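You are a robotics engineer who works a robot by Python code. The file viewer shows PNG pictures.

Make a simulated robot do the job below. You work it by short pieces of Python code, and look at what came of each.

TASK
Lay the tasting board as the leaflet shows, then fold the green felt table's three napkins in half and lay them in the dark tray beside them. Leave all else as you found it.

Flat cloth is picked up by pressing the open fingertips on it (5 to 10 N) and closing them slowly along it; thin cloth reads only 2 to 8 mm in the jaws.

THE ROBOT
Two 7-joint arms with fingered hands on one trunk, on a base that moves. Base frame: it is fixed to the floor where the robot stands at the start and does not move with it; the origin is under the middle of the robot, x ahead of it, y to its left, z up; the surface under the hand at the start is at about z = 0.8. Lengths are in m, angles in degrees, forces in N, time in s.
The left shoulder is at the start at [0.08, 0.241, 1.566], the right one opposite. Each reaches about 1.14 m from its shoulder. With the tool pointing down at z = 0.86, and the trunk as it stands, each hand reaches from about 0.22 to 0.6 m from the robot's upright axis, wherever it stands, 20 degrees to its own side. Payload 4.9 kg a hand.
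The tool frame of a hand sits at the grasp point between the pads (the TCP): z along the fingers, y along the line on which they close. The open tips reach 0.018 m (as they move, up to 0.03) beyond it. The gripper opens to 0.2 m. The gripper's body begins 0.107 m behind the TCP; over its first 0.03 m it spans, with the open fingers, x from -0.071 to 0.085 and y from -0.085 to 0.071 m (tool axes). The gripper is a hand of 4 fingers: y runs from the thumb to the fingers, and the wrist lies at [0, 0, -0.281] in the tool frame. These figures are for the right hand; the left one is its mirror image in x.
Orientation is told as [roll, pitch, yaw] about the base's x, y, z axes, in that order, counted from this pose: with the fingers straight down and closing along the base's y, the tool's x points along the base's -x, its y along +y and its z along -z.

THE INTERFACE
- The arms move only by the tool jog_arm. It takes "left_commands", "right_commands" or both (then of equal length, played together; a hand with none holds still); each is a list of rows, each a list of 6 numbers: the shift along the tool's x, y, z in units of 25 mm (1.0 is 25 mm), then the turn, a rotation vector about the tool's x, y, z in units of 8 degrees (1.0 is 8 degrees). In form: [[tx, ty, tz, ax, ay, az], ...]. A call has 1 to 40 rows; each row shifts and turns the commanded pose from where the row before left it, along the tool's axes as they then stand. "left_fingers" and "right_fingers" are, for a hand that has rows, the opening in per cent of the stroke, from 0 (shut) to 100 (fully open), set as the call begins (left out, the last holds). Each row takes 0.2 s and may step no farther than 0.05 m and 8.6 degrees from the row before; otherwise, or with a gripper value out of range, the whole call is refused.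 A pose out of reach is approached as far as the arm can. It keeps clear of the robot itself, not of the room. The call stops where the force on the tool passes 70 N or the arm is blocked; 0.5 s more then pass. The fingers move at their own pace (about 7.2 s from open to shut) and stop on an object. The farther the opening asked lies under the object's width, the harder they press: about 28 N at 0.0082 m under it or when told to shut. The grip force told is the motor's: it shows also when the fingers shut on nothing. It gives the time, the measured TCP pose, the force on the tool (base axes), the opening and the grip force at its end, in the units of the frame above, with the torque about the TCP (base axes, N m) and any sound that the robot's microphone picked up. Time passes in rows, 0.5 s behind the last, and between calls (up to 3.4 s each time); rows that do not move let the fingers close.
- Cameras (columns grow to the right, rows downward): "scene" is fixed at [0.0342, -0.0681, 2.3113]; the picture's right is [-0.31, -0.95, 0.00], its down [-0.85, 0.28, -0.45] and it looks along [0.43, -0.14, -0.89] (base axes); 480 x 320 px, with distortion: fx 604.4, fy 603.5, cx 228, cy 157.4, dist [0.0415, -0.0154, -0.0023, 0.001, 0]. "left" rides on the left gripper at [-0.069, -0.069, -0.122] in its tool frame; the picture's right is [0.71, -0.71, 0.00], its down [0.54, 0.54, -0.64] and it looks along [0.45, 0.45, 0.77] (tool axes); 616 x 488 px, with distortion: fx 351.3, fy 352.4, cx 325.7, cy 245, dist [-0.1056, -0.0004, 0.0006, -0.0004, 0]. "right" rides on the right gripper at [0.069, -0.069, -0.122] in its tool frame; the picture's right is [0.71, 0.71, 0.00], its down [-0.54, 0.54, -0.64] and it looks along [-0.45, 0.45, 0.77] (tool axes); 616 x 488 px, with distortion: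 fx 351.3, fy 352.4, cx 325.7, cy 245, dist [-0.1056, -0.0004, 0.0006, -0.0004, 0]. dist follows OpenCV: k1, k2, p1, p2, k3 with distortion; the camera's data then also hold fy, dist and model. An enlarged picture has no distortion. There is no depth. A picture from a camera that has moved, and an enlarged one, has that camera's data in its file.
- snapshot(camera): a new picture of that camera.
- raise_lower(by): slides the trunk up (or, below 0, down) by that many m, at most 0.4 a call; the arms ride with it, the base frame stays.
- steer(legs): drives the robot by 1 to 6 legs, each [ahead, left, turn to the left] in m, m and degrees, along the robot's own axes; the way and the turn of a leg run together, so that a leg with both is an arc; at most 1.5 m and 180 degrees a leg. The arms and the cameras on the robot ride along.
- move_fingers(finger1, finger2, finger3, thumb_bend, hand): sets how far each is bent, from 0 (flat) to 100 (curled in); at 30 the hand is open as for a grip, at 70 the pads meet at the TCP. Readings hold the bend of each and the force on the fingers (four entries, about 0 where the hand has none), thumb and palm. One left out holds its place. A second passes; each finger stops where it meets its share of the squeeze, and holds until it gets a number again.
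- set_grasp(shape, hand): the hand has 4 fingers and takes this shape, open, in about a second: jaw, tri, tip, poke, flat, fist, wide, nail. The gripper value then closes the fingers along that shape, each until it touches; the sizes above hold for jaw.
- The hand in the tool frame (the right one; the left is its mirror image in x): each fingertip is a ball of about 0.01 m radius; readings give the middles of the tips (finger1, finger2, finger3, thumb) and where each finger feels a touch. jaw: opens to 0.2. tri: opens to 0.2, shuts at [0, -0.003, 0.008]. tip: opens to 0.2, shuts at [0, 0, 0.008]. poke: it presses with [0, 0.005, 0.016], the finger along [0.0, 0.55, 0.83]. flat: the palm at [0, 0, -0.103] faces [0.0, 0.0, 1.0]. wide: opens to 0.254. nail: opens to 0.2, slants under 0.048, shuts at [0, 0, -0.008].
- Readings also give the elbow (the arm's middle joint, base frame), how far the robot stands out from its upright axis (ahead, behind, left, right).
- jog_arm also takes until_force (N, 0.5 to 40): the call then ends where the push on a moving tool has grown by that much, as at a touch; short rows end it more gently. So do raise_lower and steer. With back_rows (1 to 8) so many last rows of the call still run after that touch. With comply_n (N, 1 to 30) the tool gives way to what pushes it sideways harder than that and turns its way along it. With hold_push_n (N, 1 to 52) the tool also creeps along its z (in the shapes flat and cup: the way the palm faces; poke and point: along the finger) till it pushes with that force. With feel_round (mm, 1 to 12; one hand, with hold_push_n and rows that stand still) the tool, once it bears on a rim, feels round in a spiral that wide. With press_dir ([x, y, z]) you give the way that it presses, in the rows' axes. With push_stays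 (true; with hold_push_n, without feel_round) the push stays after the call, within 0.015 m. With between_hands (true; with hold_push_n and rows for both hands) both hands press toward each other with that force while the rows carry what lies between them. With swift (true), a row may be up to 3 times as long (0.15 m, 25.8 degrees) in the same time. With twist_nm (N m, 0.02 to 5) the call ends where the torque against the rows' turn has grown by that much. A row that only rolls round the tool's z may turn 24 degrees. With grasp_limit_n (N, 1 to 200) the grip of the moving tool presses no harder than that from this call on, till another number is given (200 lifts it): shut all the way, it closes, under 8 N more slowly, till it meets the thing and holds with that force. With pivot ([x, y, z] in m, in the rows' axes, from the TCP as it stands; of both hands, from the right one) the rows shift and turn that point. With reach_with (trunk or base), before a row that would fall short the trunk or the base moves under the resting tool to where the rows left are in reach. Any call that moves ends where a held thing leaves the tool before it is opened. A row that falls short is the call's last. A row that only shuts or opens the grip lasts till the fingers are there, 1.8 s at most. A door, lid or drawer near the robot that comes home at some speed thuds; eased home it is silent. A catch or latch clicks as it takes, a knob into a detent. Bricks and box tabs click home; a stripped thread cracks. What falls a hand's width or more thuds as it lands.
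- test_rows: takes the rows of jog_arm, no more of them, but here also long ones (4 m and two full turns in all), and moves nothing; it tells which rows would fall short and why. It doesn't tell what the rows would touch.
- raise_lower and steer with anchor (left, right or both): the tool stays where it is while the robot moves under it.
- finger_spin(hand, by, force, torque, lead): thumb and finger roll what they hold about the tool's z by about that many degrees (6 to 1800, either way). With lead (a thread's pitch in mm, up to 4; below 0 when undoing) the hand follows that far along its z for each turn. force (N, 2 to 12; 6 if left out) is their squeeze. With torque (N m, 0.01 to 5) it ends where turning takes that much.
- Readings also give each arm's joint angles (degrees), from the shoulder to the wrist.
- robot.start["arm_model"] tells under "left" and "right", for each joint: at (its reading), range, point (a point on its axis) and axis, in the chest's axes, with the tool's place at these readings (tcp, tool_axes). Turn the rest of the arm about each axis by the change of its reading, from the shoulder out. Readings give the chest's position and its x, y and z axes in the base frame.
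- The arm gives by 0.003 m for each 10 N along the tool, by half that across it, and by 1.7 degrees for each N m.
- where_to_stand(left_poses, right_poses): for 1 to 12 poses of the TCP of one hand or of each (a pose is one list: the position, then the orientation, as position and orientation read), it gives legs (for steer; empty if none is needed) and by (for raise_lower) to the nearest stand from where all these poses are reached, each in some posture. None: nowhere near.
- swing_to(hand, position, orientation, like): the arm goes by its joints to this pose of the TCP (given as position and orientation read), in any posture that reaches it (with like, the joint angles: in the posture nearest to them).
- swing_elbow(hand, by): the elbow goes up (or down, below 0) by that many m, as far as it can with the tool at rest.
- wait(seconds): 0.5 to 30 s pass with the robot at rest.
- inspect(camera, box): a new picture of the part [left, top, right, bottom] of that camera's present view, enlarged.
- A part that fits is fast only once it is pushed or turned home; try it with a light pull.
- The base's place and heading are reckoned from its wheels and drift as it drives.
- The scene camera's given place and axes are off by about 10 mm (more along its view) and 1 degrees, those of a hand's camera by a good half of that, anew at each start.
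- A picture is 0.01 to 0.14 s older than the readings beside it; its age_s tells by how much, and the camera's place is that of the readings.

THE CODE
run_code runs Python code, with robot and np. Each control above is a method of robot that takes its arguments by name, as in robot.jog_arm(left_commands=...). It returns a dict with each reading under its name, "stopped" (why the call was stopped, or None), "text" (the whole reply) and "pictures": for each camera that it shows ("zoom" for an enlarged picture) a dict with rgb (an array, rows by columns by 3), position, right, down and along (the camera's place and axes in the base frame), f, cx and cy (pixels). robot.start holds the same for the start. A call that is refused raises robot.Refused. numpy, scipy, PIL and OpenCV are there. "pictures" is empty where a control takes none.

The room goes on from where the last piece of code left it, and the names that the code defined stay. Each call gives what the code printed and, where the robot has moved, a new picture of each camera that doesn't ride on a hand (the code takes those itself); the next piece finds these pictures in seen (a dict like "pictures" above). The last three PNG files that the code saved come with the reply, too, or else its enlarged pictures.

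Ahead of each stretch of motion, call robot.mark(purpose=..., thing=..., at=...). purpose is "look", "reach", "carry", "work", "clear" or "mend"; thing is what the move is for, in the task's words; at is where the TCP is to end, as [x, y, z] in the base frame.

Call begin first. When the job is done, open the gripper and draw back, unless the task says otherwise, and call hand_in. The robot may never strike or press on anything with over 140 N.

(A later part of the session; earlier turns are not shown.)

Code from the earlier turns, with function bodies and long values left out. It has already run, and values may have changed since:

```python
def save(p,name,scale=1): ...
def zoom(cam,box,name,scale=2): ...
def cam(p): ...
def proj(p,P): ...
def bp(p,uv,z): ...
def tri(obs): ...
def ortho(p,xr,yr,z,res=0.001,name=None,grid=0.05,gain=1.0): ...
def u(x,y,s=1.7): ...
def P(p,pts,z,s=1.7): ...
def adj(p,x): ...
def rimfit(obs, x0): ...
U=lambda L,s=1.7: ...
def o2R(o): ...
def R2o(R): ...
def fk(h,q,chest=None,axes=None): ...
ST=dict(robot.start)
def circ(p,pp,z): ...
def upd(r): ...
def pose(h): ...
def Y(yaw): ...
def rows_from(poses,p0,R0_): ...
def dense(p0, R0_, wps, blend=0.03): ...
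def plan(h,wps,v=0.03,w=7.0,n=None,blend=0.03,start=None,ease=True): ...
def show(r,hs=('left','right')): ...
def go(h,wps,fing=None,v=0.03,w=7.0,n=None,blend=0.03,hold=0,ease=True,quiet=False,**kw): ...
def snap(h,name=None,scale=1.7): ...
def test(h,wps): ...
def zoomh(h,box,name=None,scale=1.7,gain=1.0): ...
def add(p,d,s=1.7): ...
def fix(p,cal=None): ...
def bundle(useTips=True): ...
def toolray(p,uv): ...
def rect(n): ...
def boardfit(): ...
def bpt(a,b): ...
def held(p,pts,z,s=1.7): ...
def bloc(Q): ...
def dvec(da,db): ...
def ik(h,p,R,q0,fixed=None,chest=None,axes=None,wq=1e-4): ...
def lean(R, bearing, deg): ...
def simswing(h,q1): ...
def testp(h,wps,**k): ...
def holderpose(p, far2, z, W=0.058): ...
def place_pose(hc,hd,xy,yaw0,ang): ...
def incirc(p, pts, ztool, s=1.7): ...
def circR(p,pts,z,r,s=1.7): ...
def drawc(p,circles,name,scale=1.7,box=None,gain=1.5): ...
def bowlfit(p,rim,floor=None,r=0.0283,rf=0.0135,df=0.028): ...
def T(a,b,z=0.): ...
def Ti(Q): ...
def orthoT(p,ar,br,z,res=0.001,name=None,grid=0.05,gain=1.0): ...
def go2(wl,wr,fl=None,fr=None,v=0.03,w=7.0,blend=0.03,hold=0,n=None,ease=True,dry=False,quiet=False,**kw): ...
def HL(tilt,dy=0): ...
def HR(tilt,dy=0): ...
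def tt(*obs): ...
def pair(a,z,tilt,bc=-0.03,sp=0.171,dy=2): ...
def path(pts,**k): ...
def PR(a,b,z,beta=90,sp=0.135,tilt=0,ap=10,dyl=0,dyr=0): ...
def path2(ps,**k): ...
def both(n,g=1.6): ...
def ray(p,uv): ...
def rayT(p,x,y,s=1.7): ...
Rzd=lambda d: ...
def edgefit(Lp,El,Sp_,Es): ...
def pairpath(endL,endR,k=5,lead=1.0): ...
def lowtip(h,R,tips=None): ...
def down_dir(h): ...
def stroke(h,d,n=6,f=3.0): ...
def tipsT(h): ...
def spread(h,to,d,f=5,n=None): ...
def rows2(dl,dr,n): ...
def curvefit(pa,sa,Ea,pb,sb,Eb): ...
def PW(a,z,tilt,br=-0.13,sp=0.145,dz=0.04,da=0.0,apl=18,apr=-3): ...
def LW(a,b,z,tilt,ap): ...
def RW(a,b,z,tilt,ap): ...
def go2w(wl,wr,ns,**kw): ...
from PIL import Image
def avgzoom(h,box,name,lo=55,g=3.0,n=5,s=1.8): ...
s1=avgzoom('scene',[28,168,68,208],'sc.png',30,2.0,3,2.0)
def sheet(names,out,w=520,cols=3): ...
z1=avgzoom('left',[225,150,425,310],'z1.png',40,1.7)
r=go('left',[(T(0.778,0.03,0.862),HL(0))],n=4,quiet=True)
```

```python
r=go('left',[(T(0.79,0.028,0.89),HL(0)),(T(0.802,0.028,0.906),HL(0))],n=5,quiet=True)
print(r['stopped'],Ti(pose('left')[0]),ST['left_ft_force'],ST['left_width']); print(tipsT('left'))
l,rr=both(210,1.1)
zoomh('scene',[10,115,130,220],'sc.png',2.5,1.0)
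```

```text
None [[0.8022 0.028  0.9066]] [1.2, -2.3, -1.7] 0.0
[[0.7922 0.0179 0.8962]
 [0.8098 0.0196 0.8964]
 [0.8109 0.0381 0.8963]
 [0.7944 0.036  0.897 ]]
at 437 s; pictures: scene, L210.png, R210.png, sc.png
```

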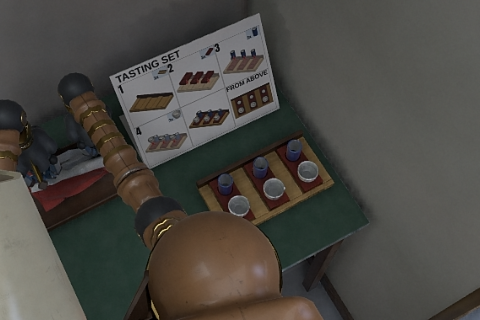

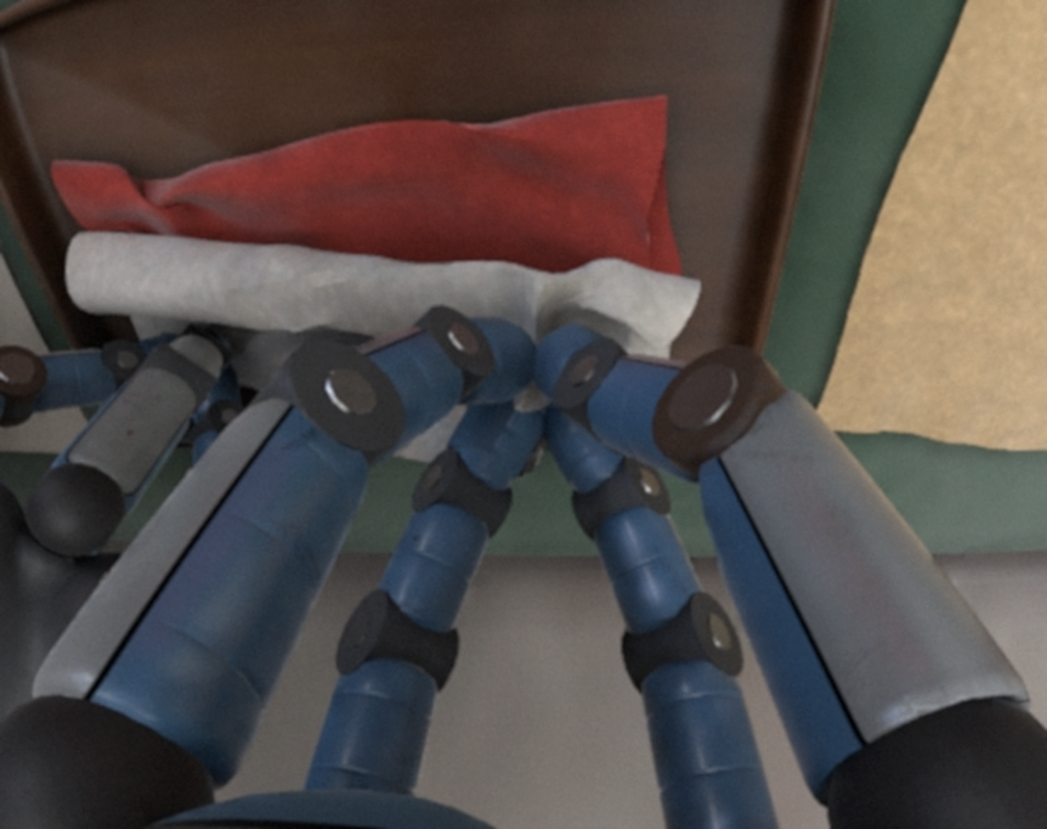

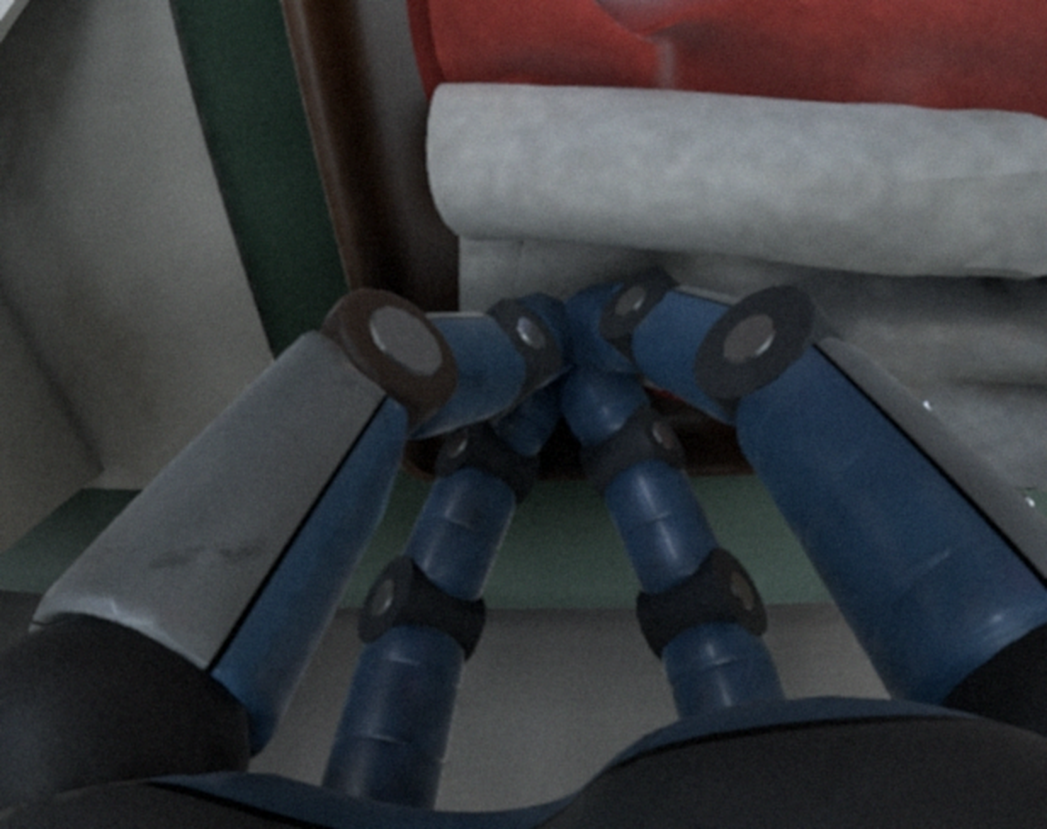

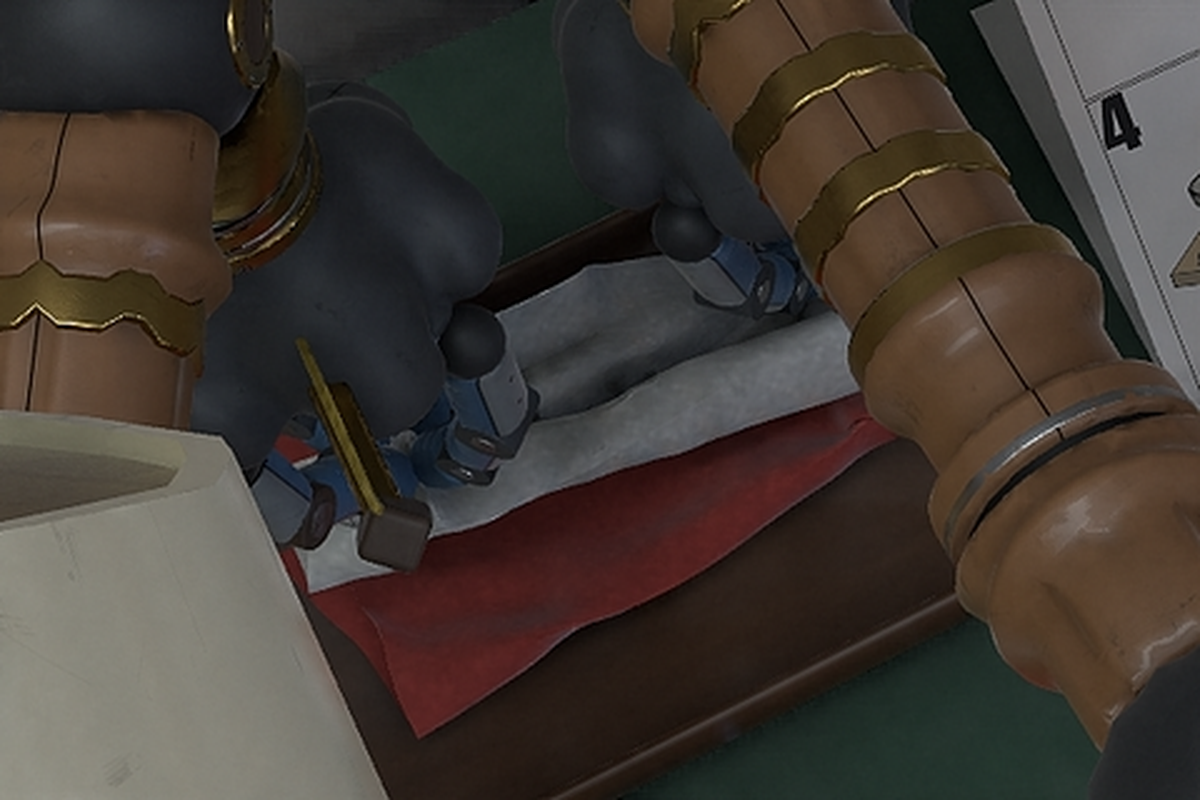

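```python
s1=avgzoom('scene',[24,150,64,200],'sc.png',15,2.6,3,2.2)
z1=avgzoom('left',[215,140,435,315],'z1.png',20,1.5,3)
z2=avgzoom('right',[456,100,616,330],'z2.png',15,2.4,3)
```

```text
at 442 s; pictures: sc.png, z1.png, z2.png
```

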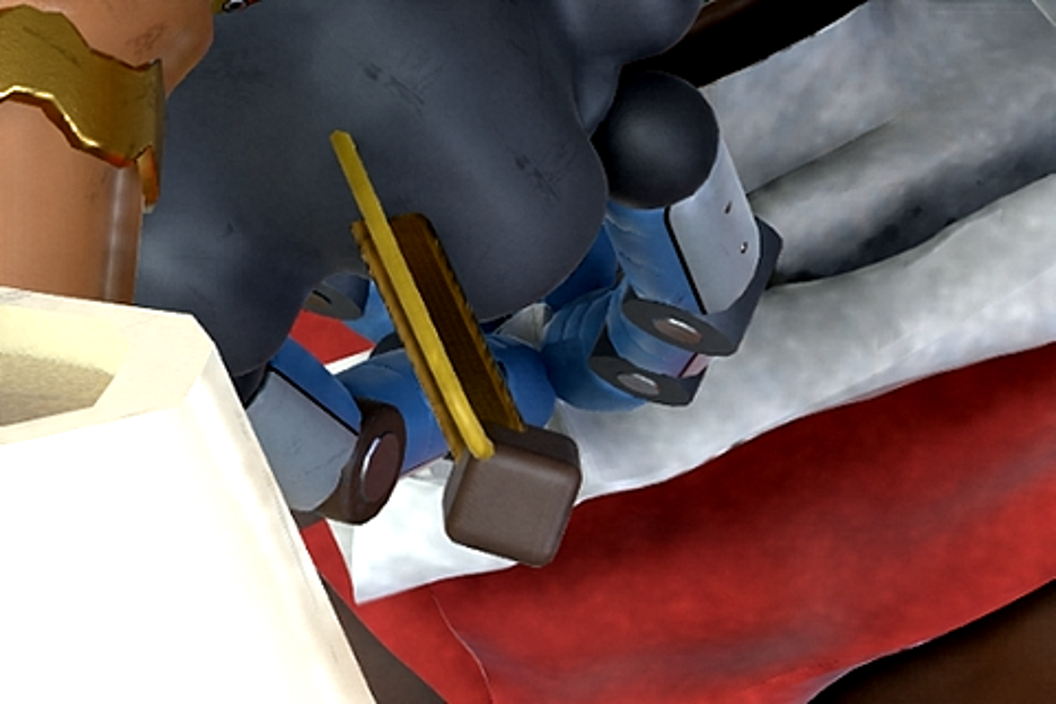

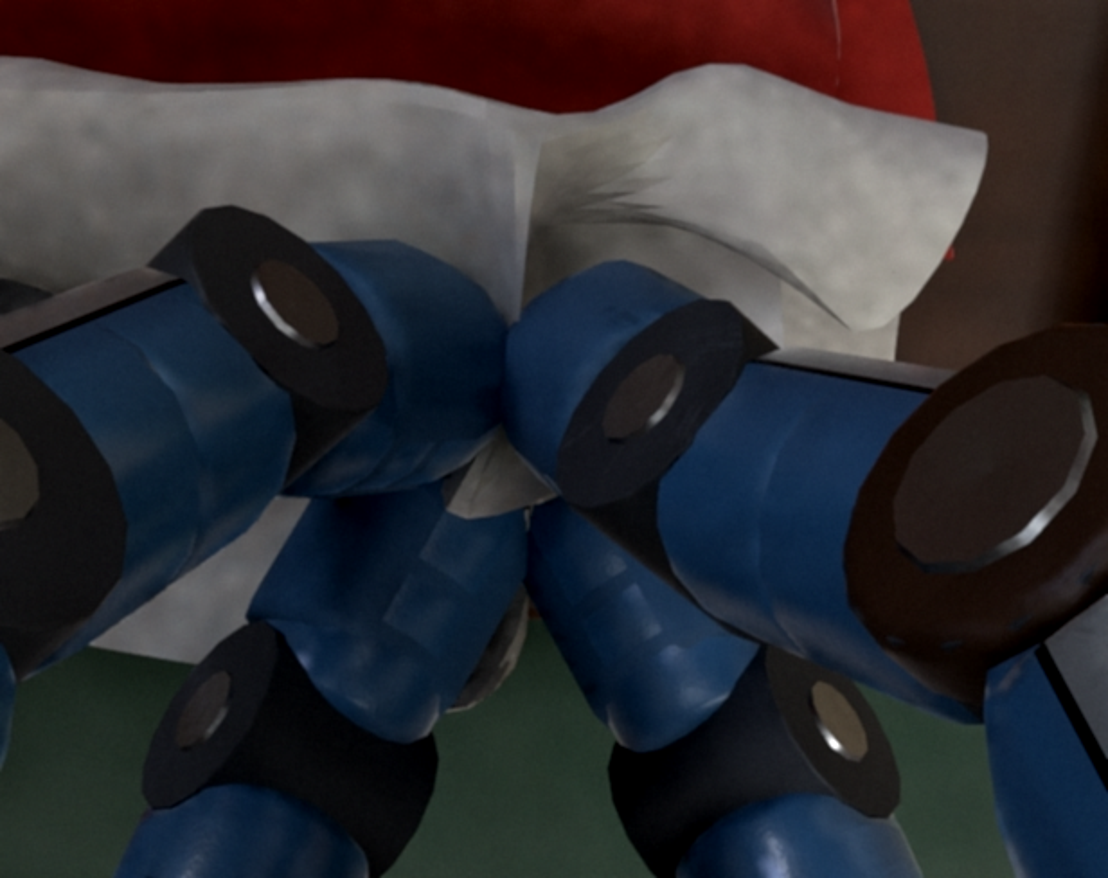

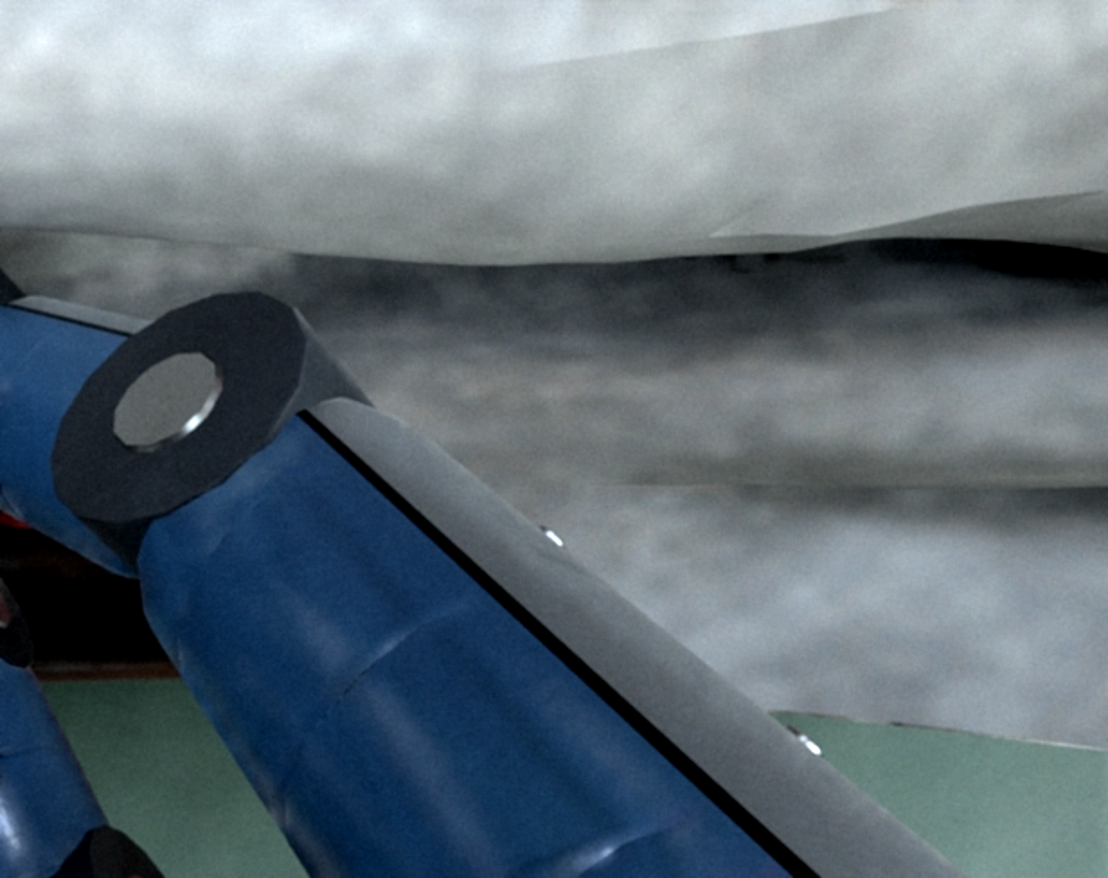

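```python
r=go('left',[(T(0.787,0.03,0.888),HL(0))],n=3,quiet=True)
print({k:v for k,v in ST.items() if k.startswith('left') and ('bend' in k or 'force' in k or 'touch' in k)})
r=upd(robot.move_fingers(hand='left',finger2=55,finger3=55))
print(r['stopped'],Ti(pose('left')[0]),ST['left_ft_force'],ST['left_width']); print(tipsT('left'))
print({k:v for k,v in ST.items() if k.startswith('left') and ('bend' in k or 'force' in k or 'touch' in k)})
l,rr=both(211,1.1)
zoomh('scene',[10,115,130,220],'sc.png',2.5,1.0)
```

```text
{'left_ft_force': [1.6, -0.2, -0.4], 'left_gripper_force': 27.7, 'left_bend': [67.0, 69.0, 68.0, 70.0], 'left_finger forces': [0.1, 0.1, 0.0, 0.0, 0.0, 0.0], 'left_mean force': [1.58, 0.1, 1.34], 'left_touch': [None, None, [0.0418, -0.002, 0.0183], [-0.0039, -0.0412, 0.0193]]}
None [[0.7863 0.0303 0.8875]] [1.0, 0.7, 0.1] 0.0
[[0.8031 0.0181 0.8874]
 [0.8145 0.0021 0.8746]
 [0.8092 0.0551 0.8769]
 [0.7906 0.0267 0.8875]]
{'left_ft_force': [1.0, 0.7, 0.1], 'left_gripper_force': 0.0, 'left_bend': [75.0, 57.0, 59.0, 83.0], 'left_finger forces': [0.1, 0.0, 0.1, 0.1, 0.0, 0.0], 'left_mean force': [1.33, 0.22, -0.12], 'left_touch': [None, None, [0.0418, -0.002, 0.0183], [-0.0039, -0.0412, 0.0193]]}
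at 446 s; pictures: scene, L211.png, R211.png, sc.png
```

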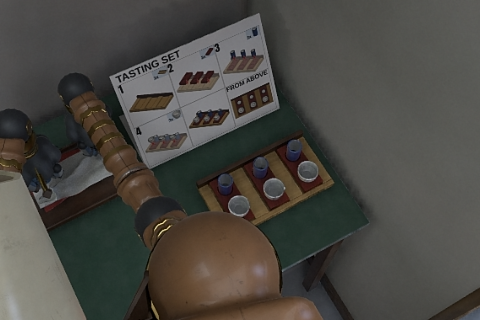

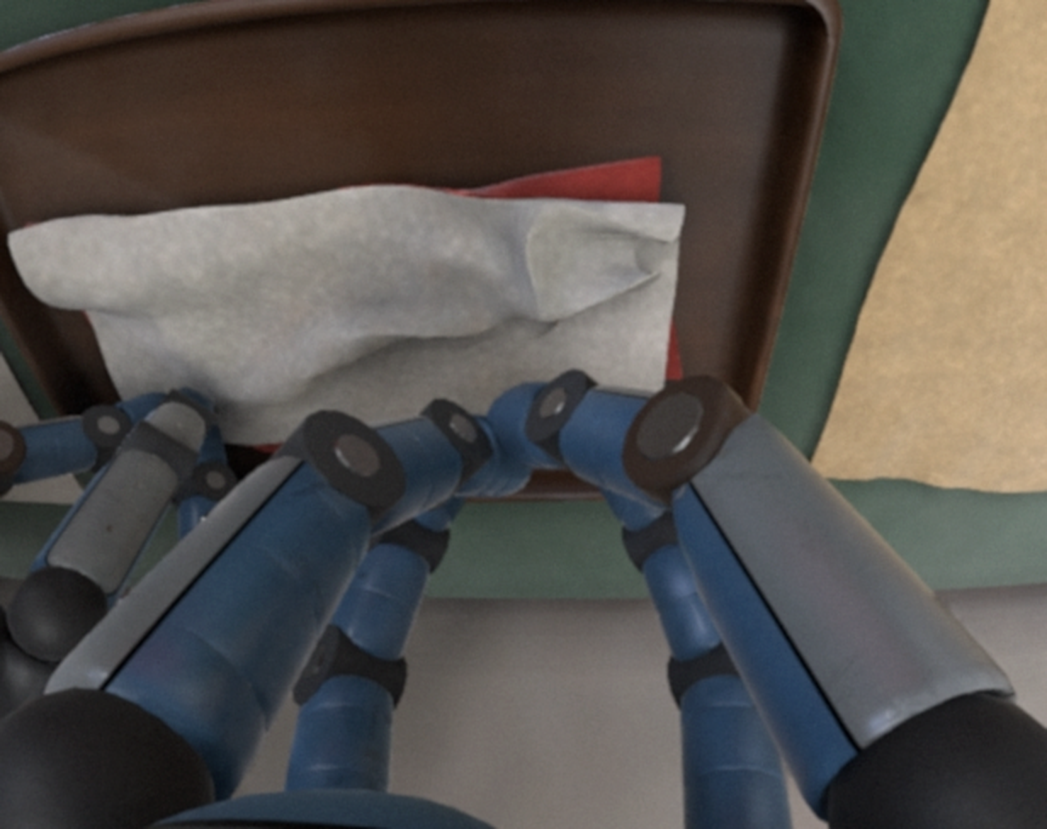

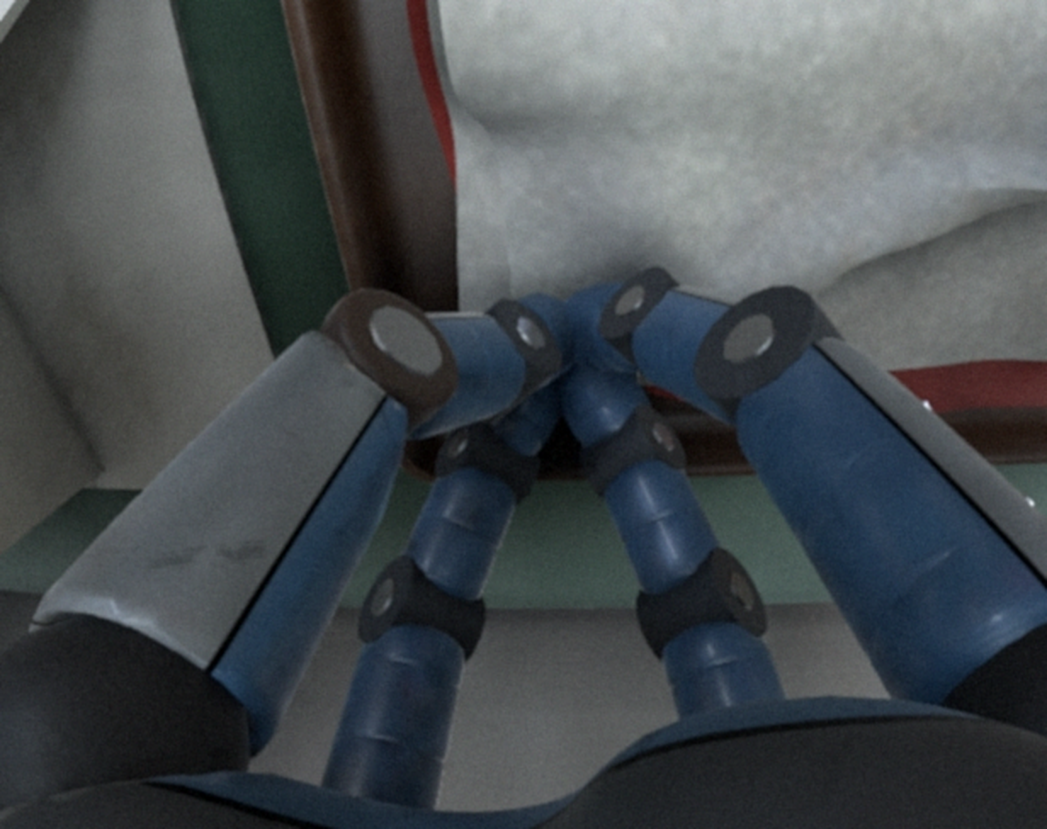

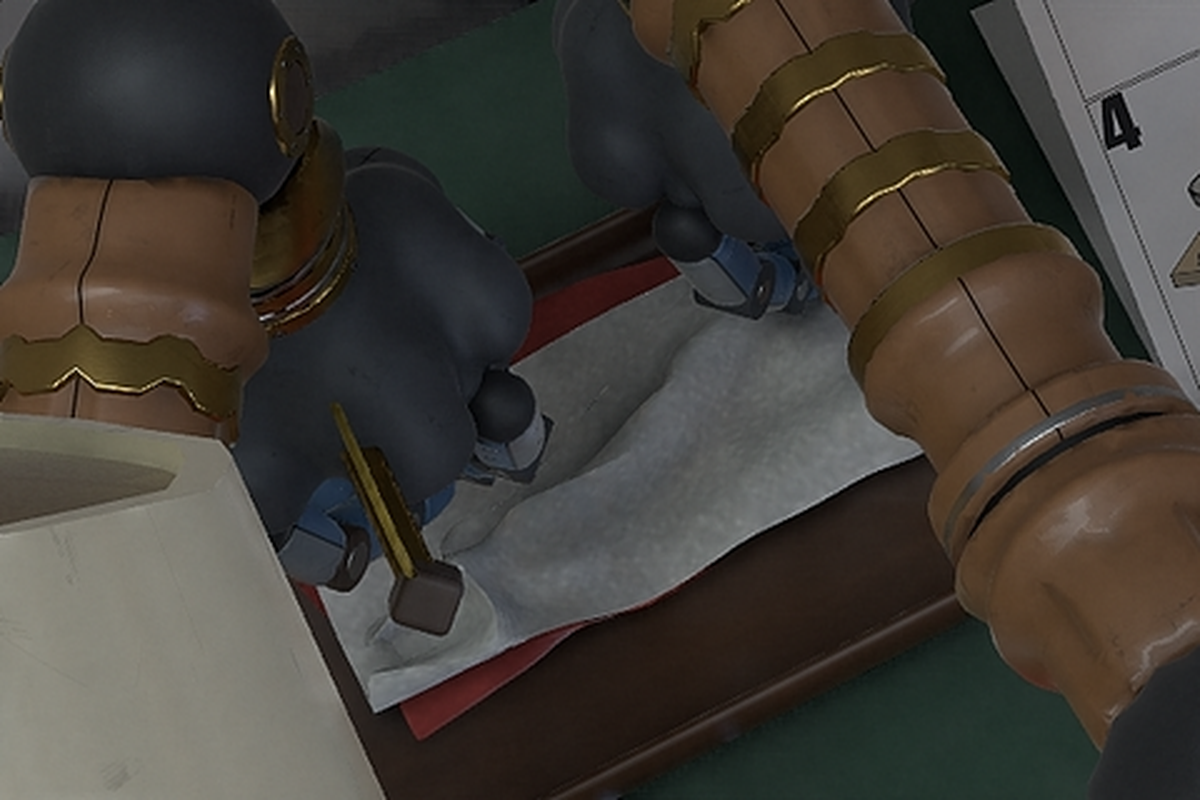

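```python
z1=avgzoom('left',[245,100,415,235],'z1.png',55,2.0,4)
o=orthoT(l,(0.70,0.90),(-0.18,0.14),0.814,0.0003,'o1.png',0.02,1.1)
s1=avgzoom('scene',[26,160,76,210],'sc.png',30,2.2,3,2.2)
```

```text
at 446 s; pictures: z1.png, o1.png, sc.png
```

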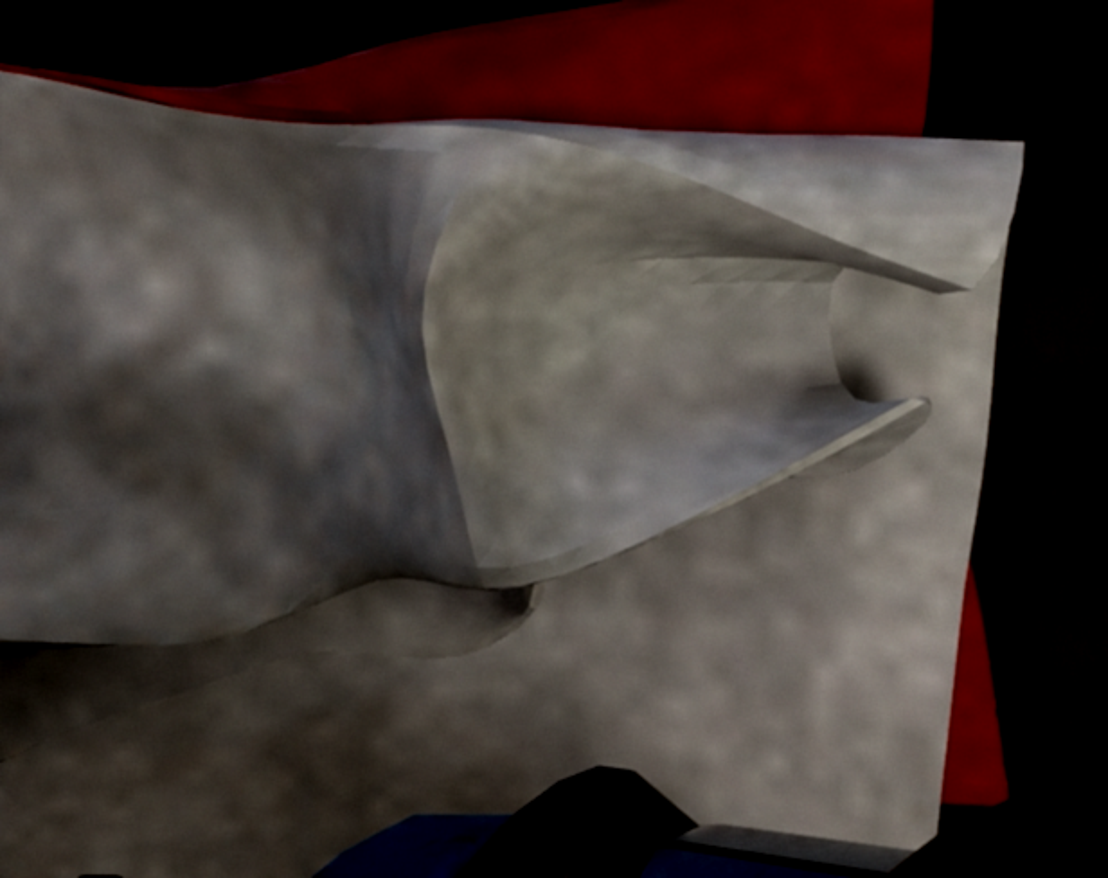

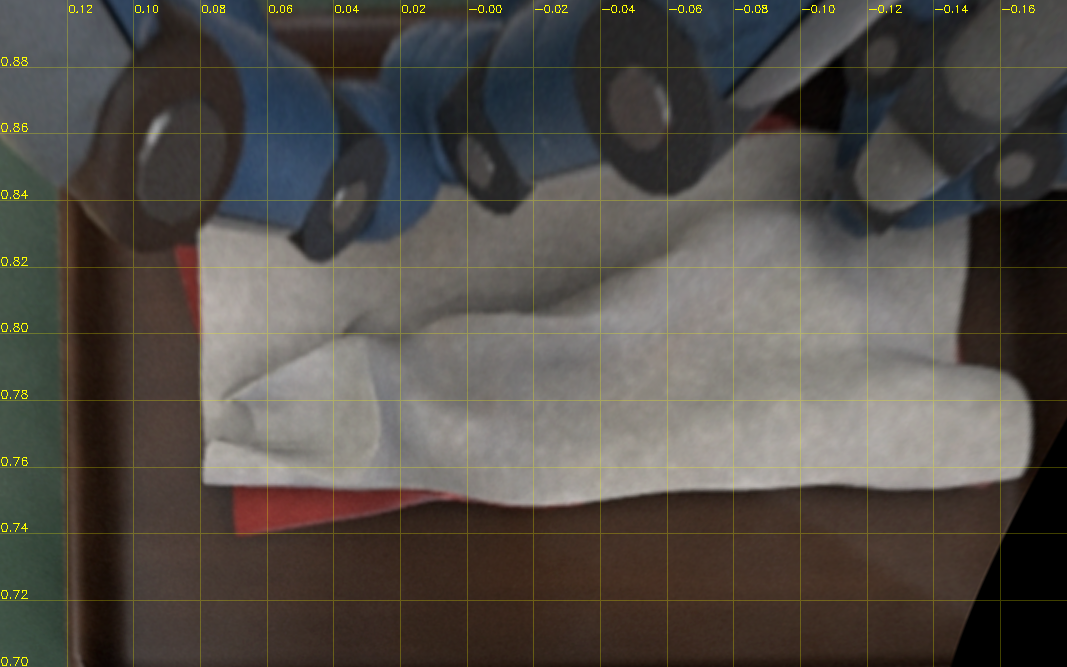

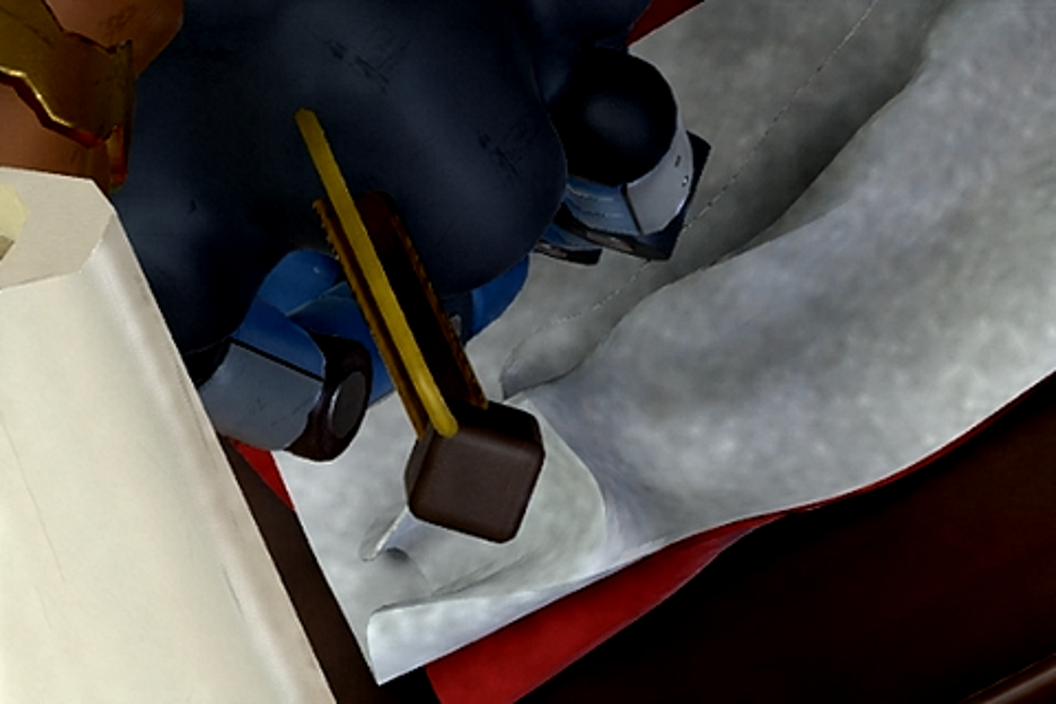

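```python
zA=z1; sA=s1
robot.mark(purpose='mend',thing='white napkin',at=[float(x) for x in T(0.78,0.075,0.835)])
r=go('left',[(T(0.785,0.085,0.875),HL(0))],fing=16,n=5,hold=1,quiet=True)
print(r['stopped'],Ti(pose('left')[0]),ST['left_ft_force'],ST['left_width']); print(tipsT('left'))
l,rr=both(212,1.1)
zB=avgzoom('left',[165,100,365,260],'z1.png',50,1.9,4)
```

```text
None [[0.7845 0.0854 0.8747]] [1.3, 0.6, 1.0] 0.033
[[0.7657 0.0672 0.8673]
 [0.8026 0.0674 0.8666]
 [0.8032 0.1041 0.866 ]
 [0.767  0.1031 0.8667]]
at 447 s; pictures: scene, L212.png, R212.png, z1.png
```

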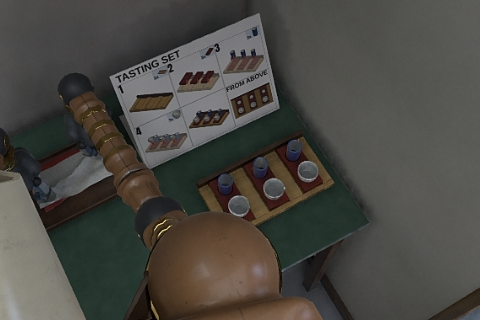

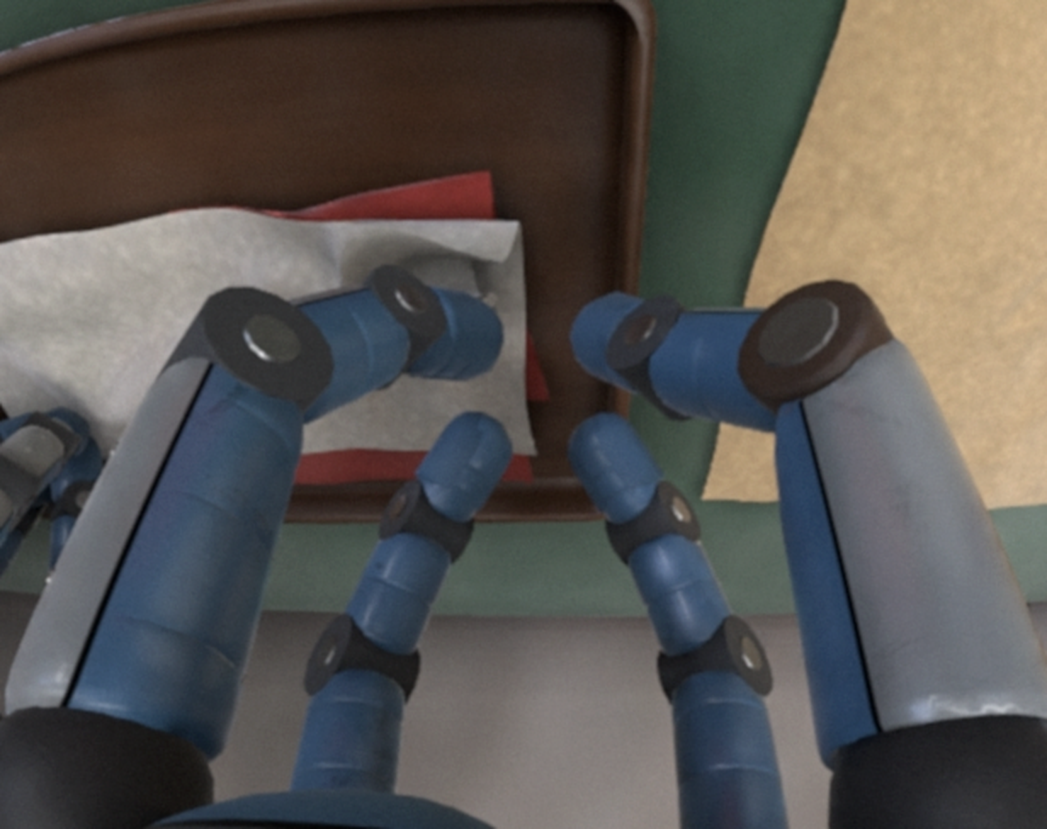

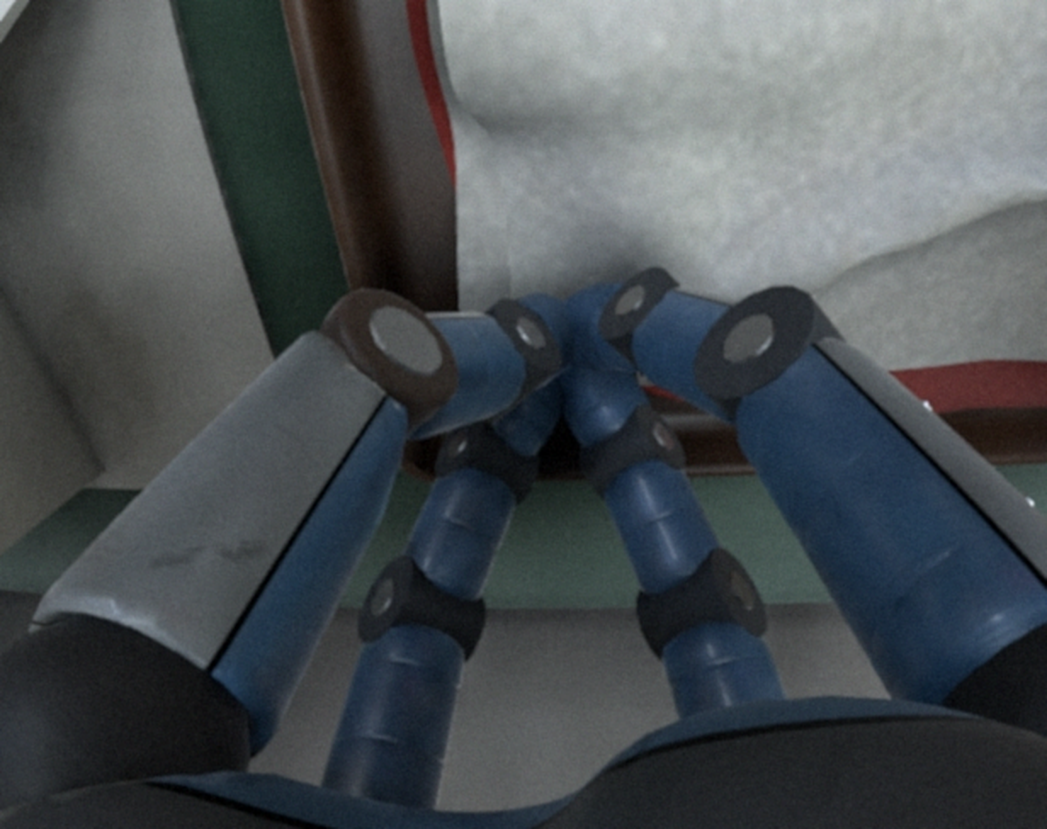

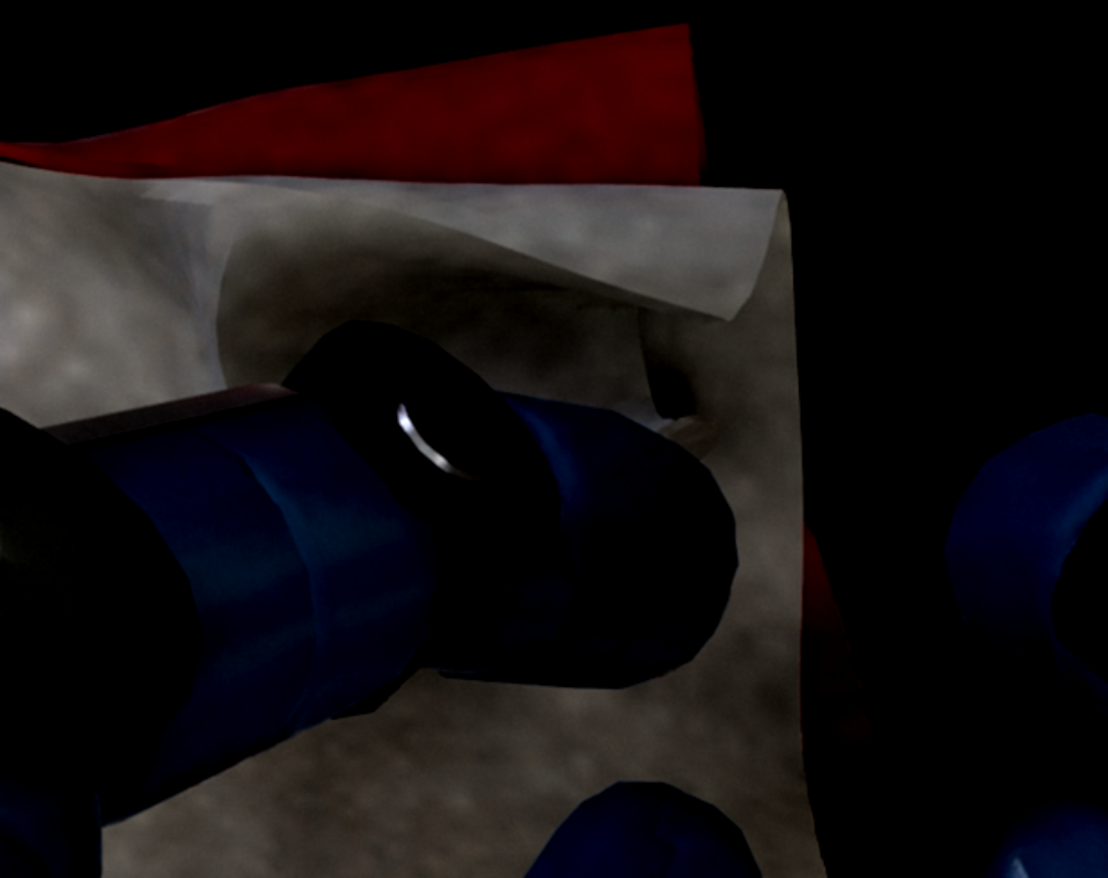

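```python
for nm,p,q in [('foldend',(1023,143),(783,190)),('loopapex',(968,289),(733,319)),('ridge',(926,399),(702,417)),('valley',(833,300),(640,330)),('redcorner',(1007,800),(860,745)),('humpridge',(425,300),(218,320))]:
    print(nm,tt((zA,p,1.8),(zB,q,1.8)))
print(Ti(P(fix(l),[(536,455)],0.812)))
```

```text
foldend (array([0.7555, 0.0793, 0.8134]), np.float64(0.0003))
loopapex (array([0.7653, 0.0744, 0.8219]), np.float64(0.0002))
ridge (array([0.7737, 0.071 , 0.8262]), np.float64(0.0001))
valley (array([0.7699, 0.0639, 0.8141]), np.float64(0.0))
redcorner (array([0.823 , 0.0868, 0.8175]), np.float64(0.0005))
humpridge (array([0.761 , 0.0271, 0.8328]), np.float64(0.0008))
[[0.8561 0.0832 0.812 ]]
at 447 s; pictures: none, as the robot has not moved
```

```python
r=go('left',[(T(0.780,0.070,0.855),HL(0)),(T(0.779,0.069,0.832),HL(0))],n=5,quiet=True)
print(r['stopped'],Ti(pose('left')[0]),ST['left_ft_force'],ST['left_width']); print(tipsT('left'))
l,rr=both(213,1.1)
r=go('left',[(T(0.776,0.068,0.8325),HL(0))],fing=0,n=6,hold=2,ease=False,quiet=True)
print(r['stopped'],Ti(pose('left')[0]),ST['left_ft_force'],ST['left_width']); print(tipsT('left'))
r=go('left',[(T(0.780,0.074,0.865),HL(0))],n=4,quiet=True)
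print(r['stopped'],Ti(pose('left')[0]),ST['left_ft_force'],ST['left_width']); print(tipsT('left'))
l2=snap('left','L214.png')
zoomh('scene',[10,115,130,220],'sc.png',2.5,1.0)
Image.open('L213.png').save('L213.png')
```

```text
None [[0.7799 0.0682 0.8322]] [0.2, 1.0, 1.3] 0.033
[[0.7611 0.0499 0.825 ]
 [0.7979 0.0501 0.8241]
 [0.7985 0.0868 0.8233]
 [0.7623 0.0858 0.8242]]
None [[0.7759 0.0678 0.833 ]] [10.9, 9.5, -0.8] 0.0
[[0.7665 0.0625 0.8217]
 [0.7831 0.0623 0.8217]
 [0.7819 0.0753 0.8196]
 [0.7684 0.0747 0.8235]]
None [[0.7797 0.0741 0.8645]] [0.8, 0.3, -0.5] 0.0
[[0.7703 0.0687 0.8533]
 [0.7875 0.0689 0.8519]
 [0.7858 0.0814 0.8511]
 [0.7736 0.0801 0.8547]]
at 452 s; pictures: scene, L214.png, sc.png, L213.png
```

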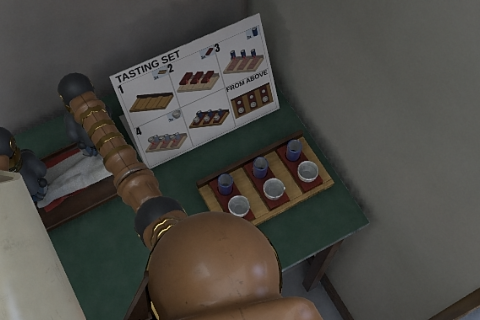

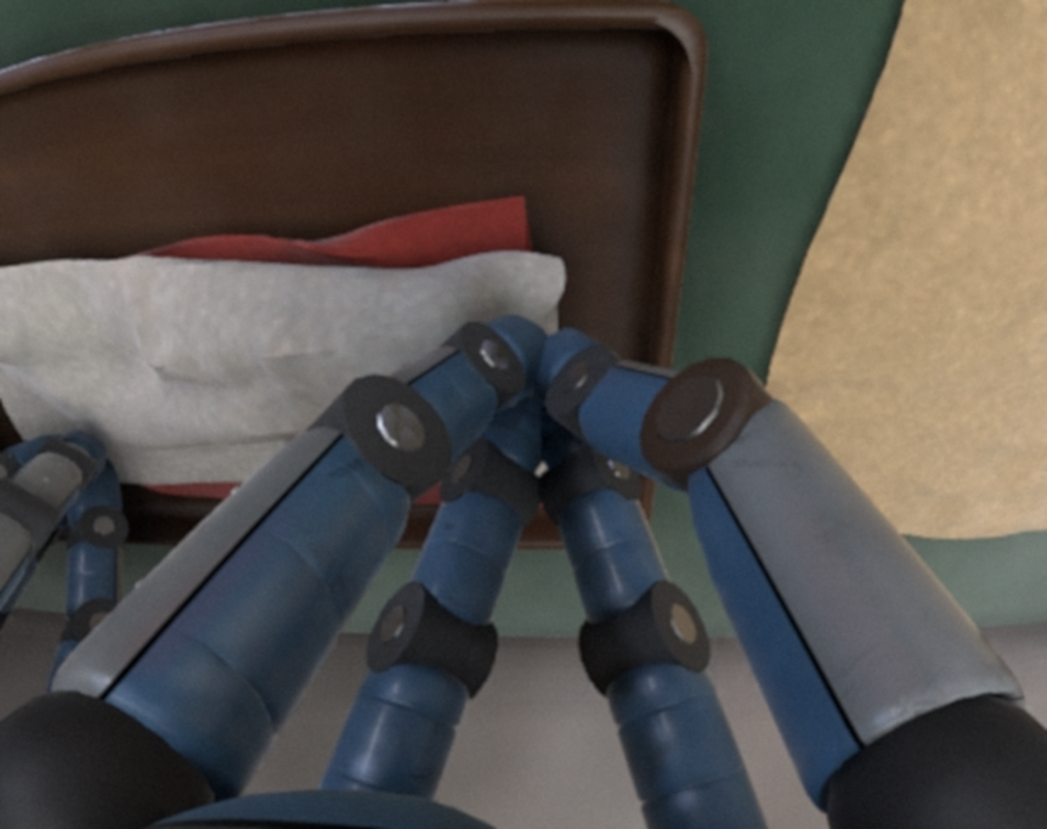

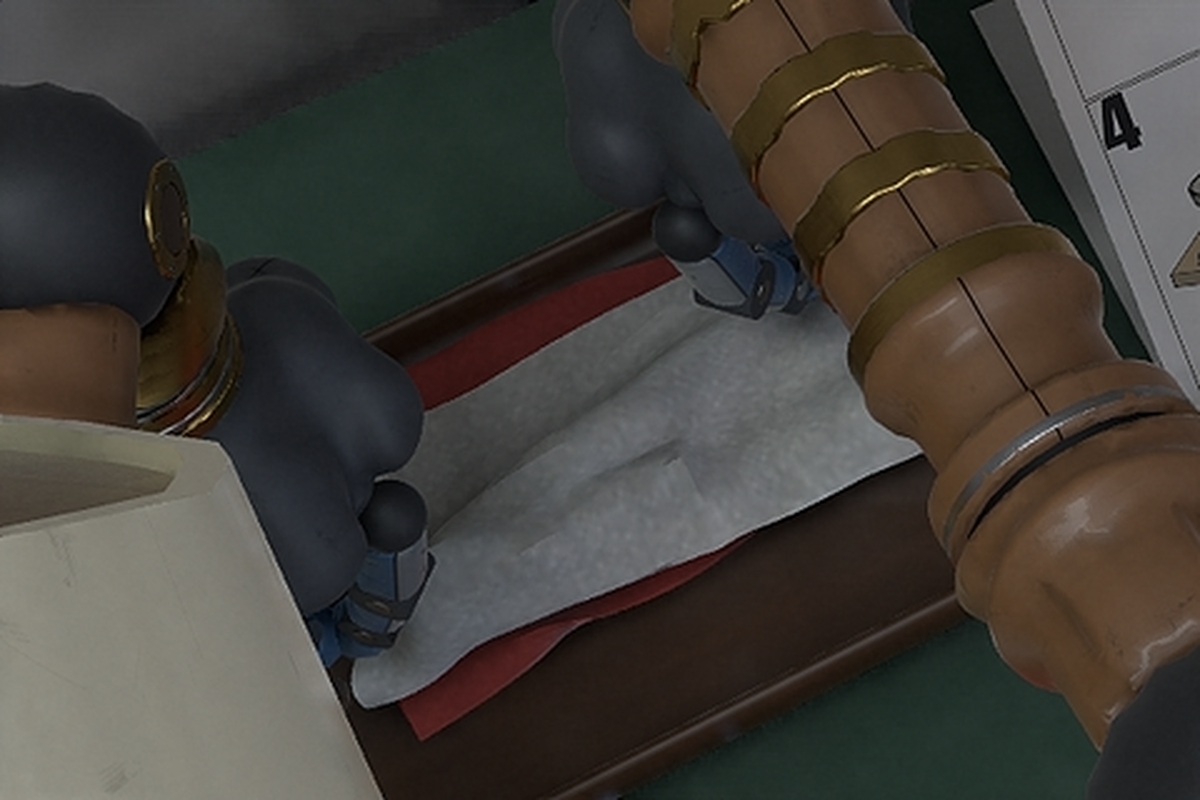

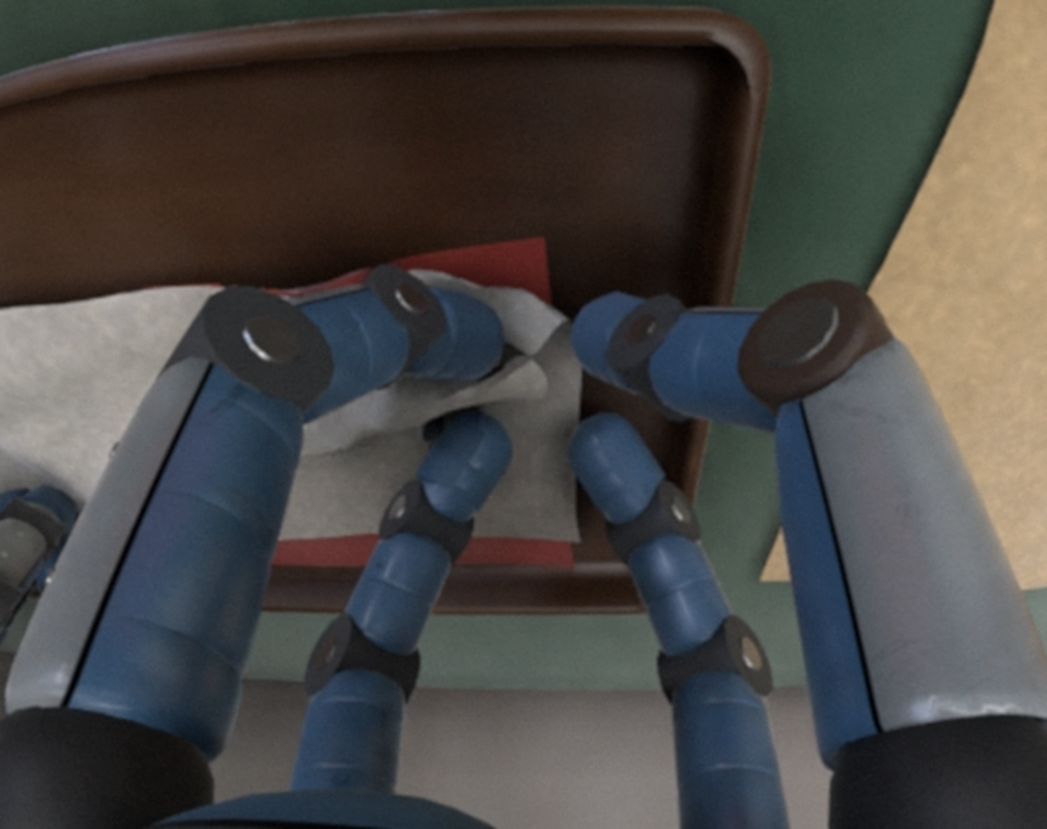

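```python
s1=avgzoom('scene',[30,150,80,205],'sc.png',30,2.6,3,2.2)
z1=avgzoom('left',[100,140,380,330],'z1.png',40,1.7,3)
z2=avgzoom('right',[416,20,616,260],'z2.png',40,2.0,3)
```

```text
at 452 s; pictures: sc.png, z1.png, z2.png
```

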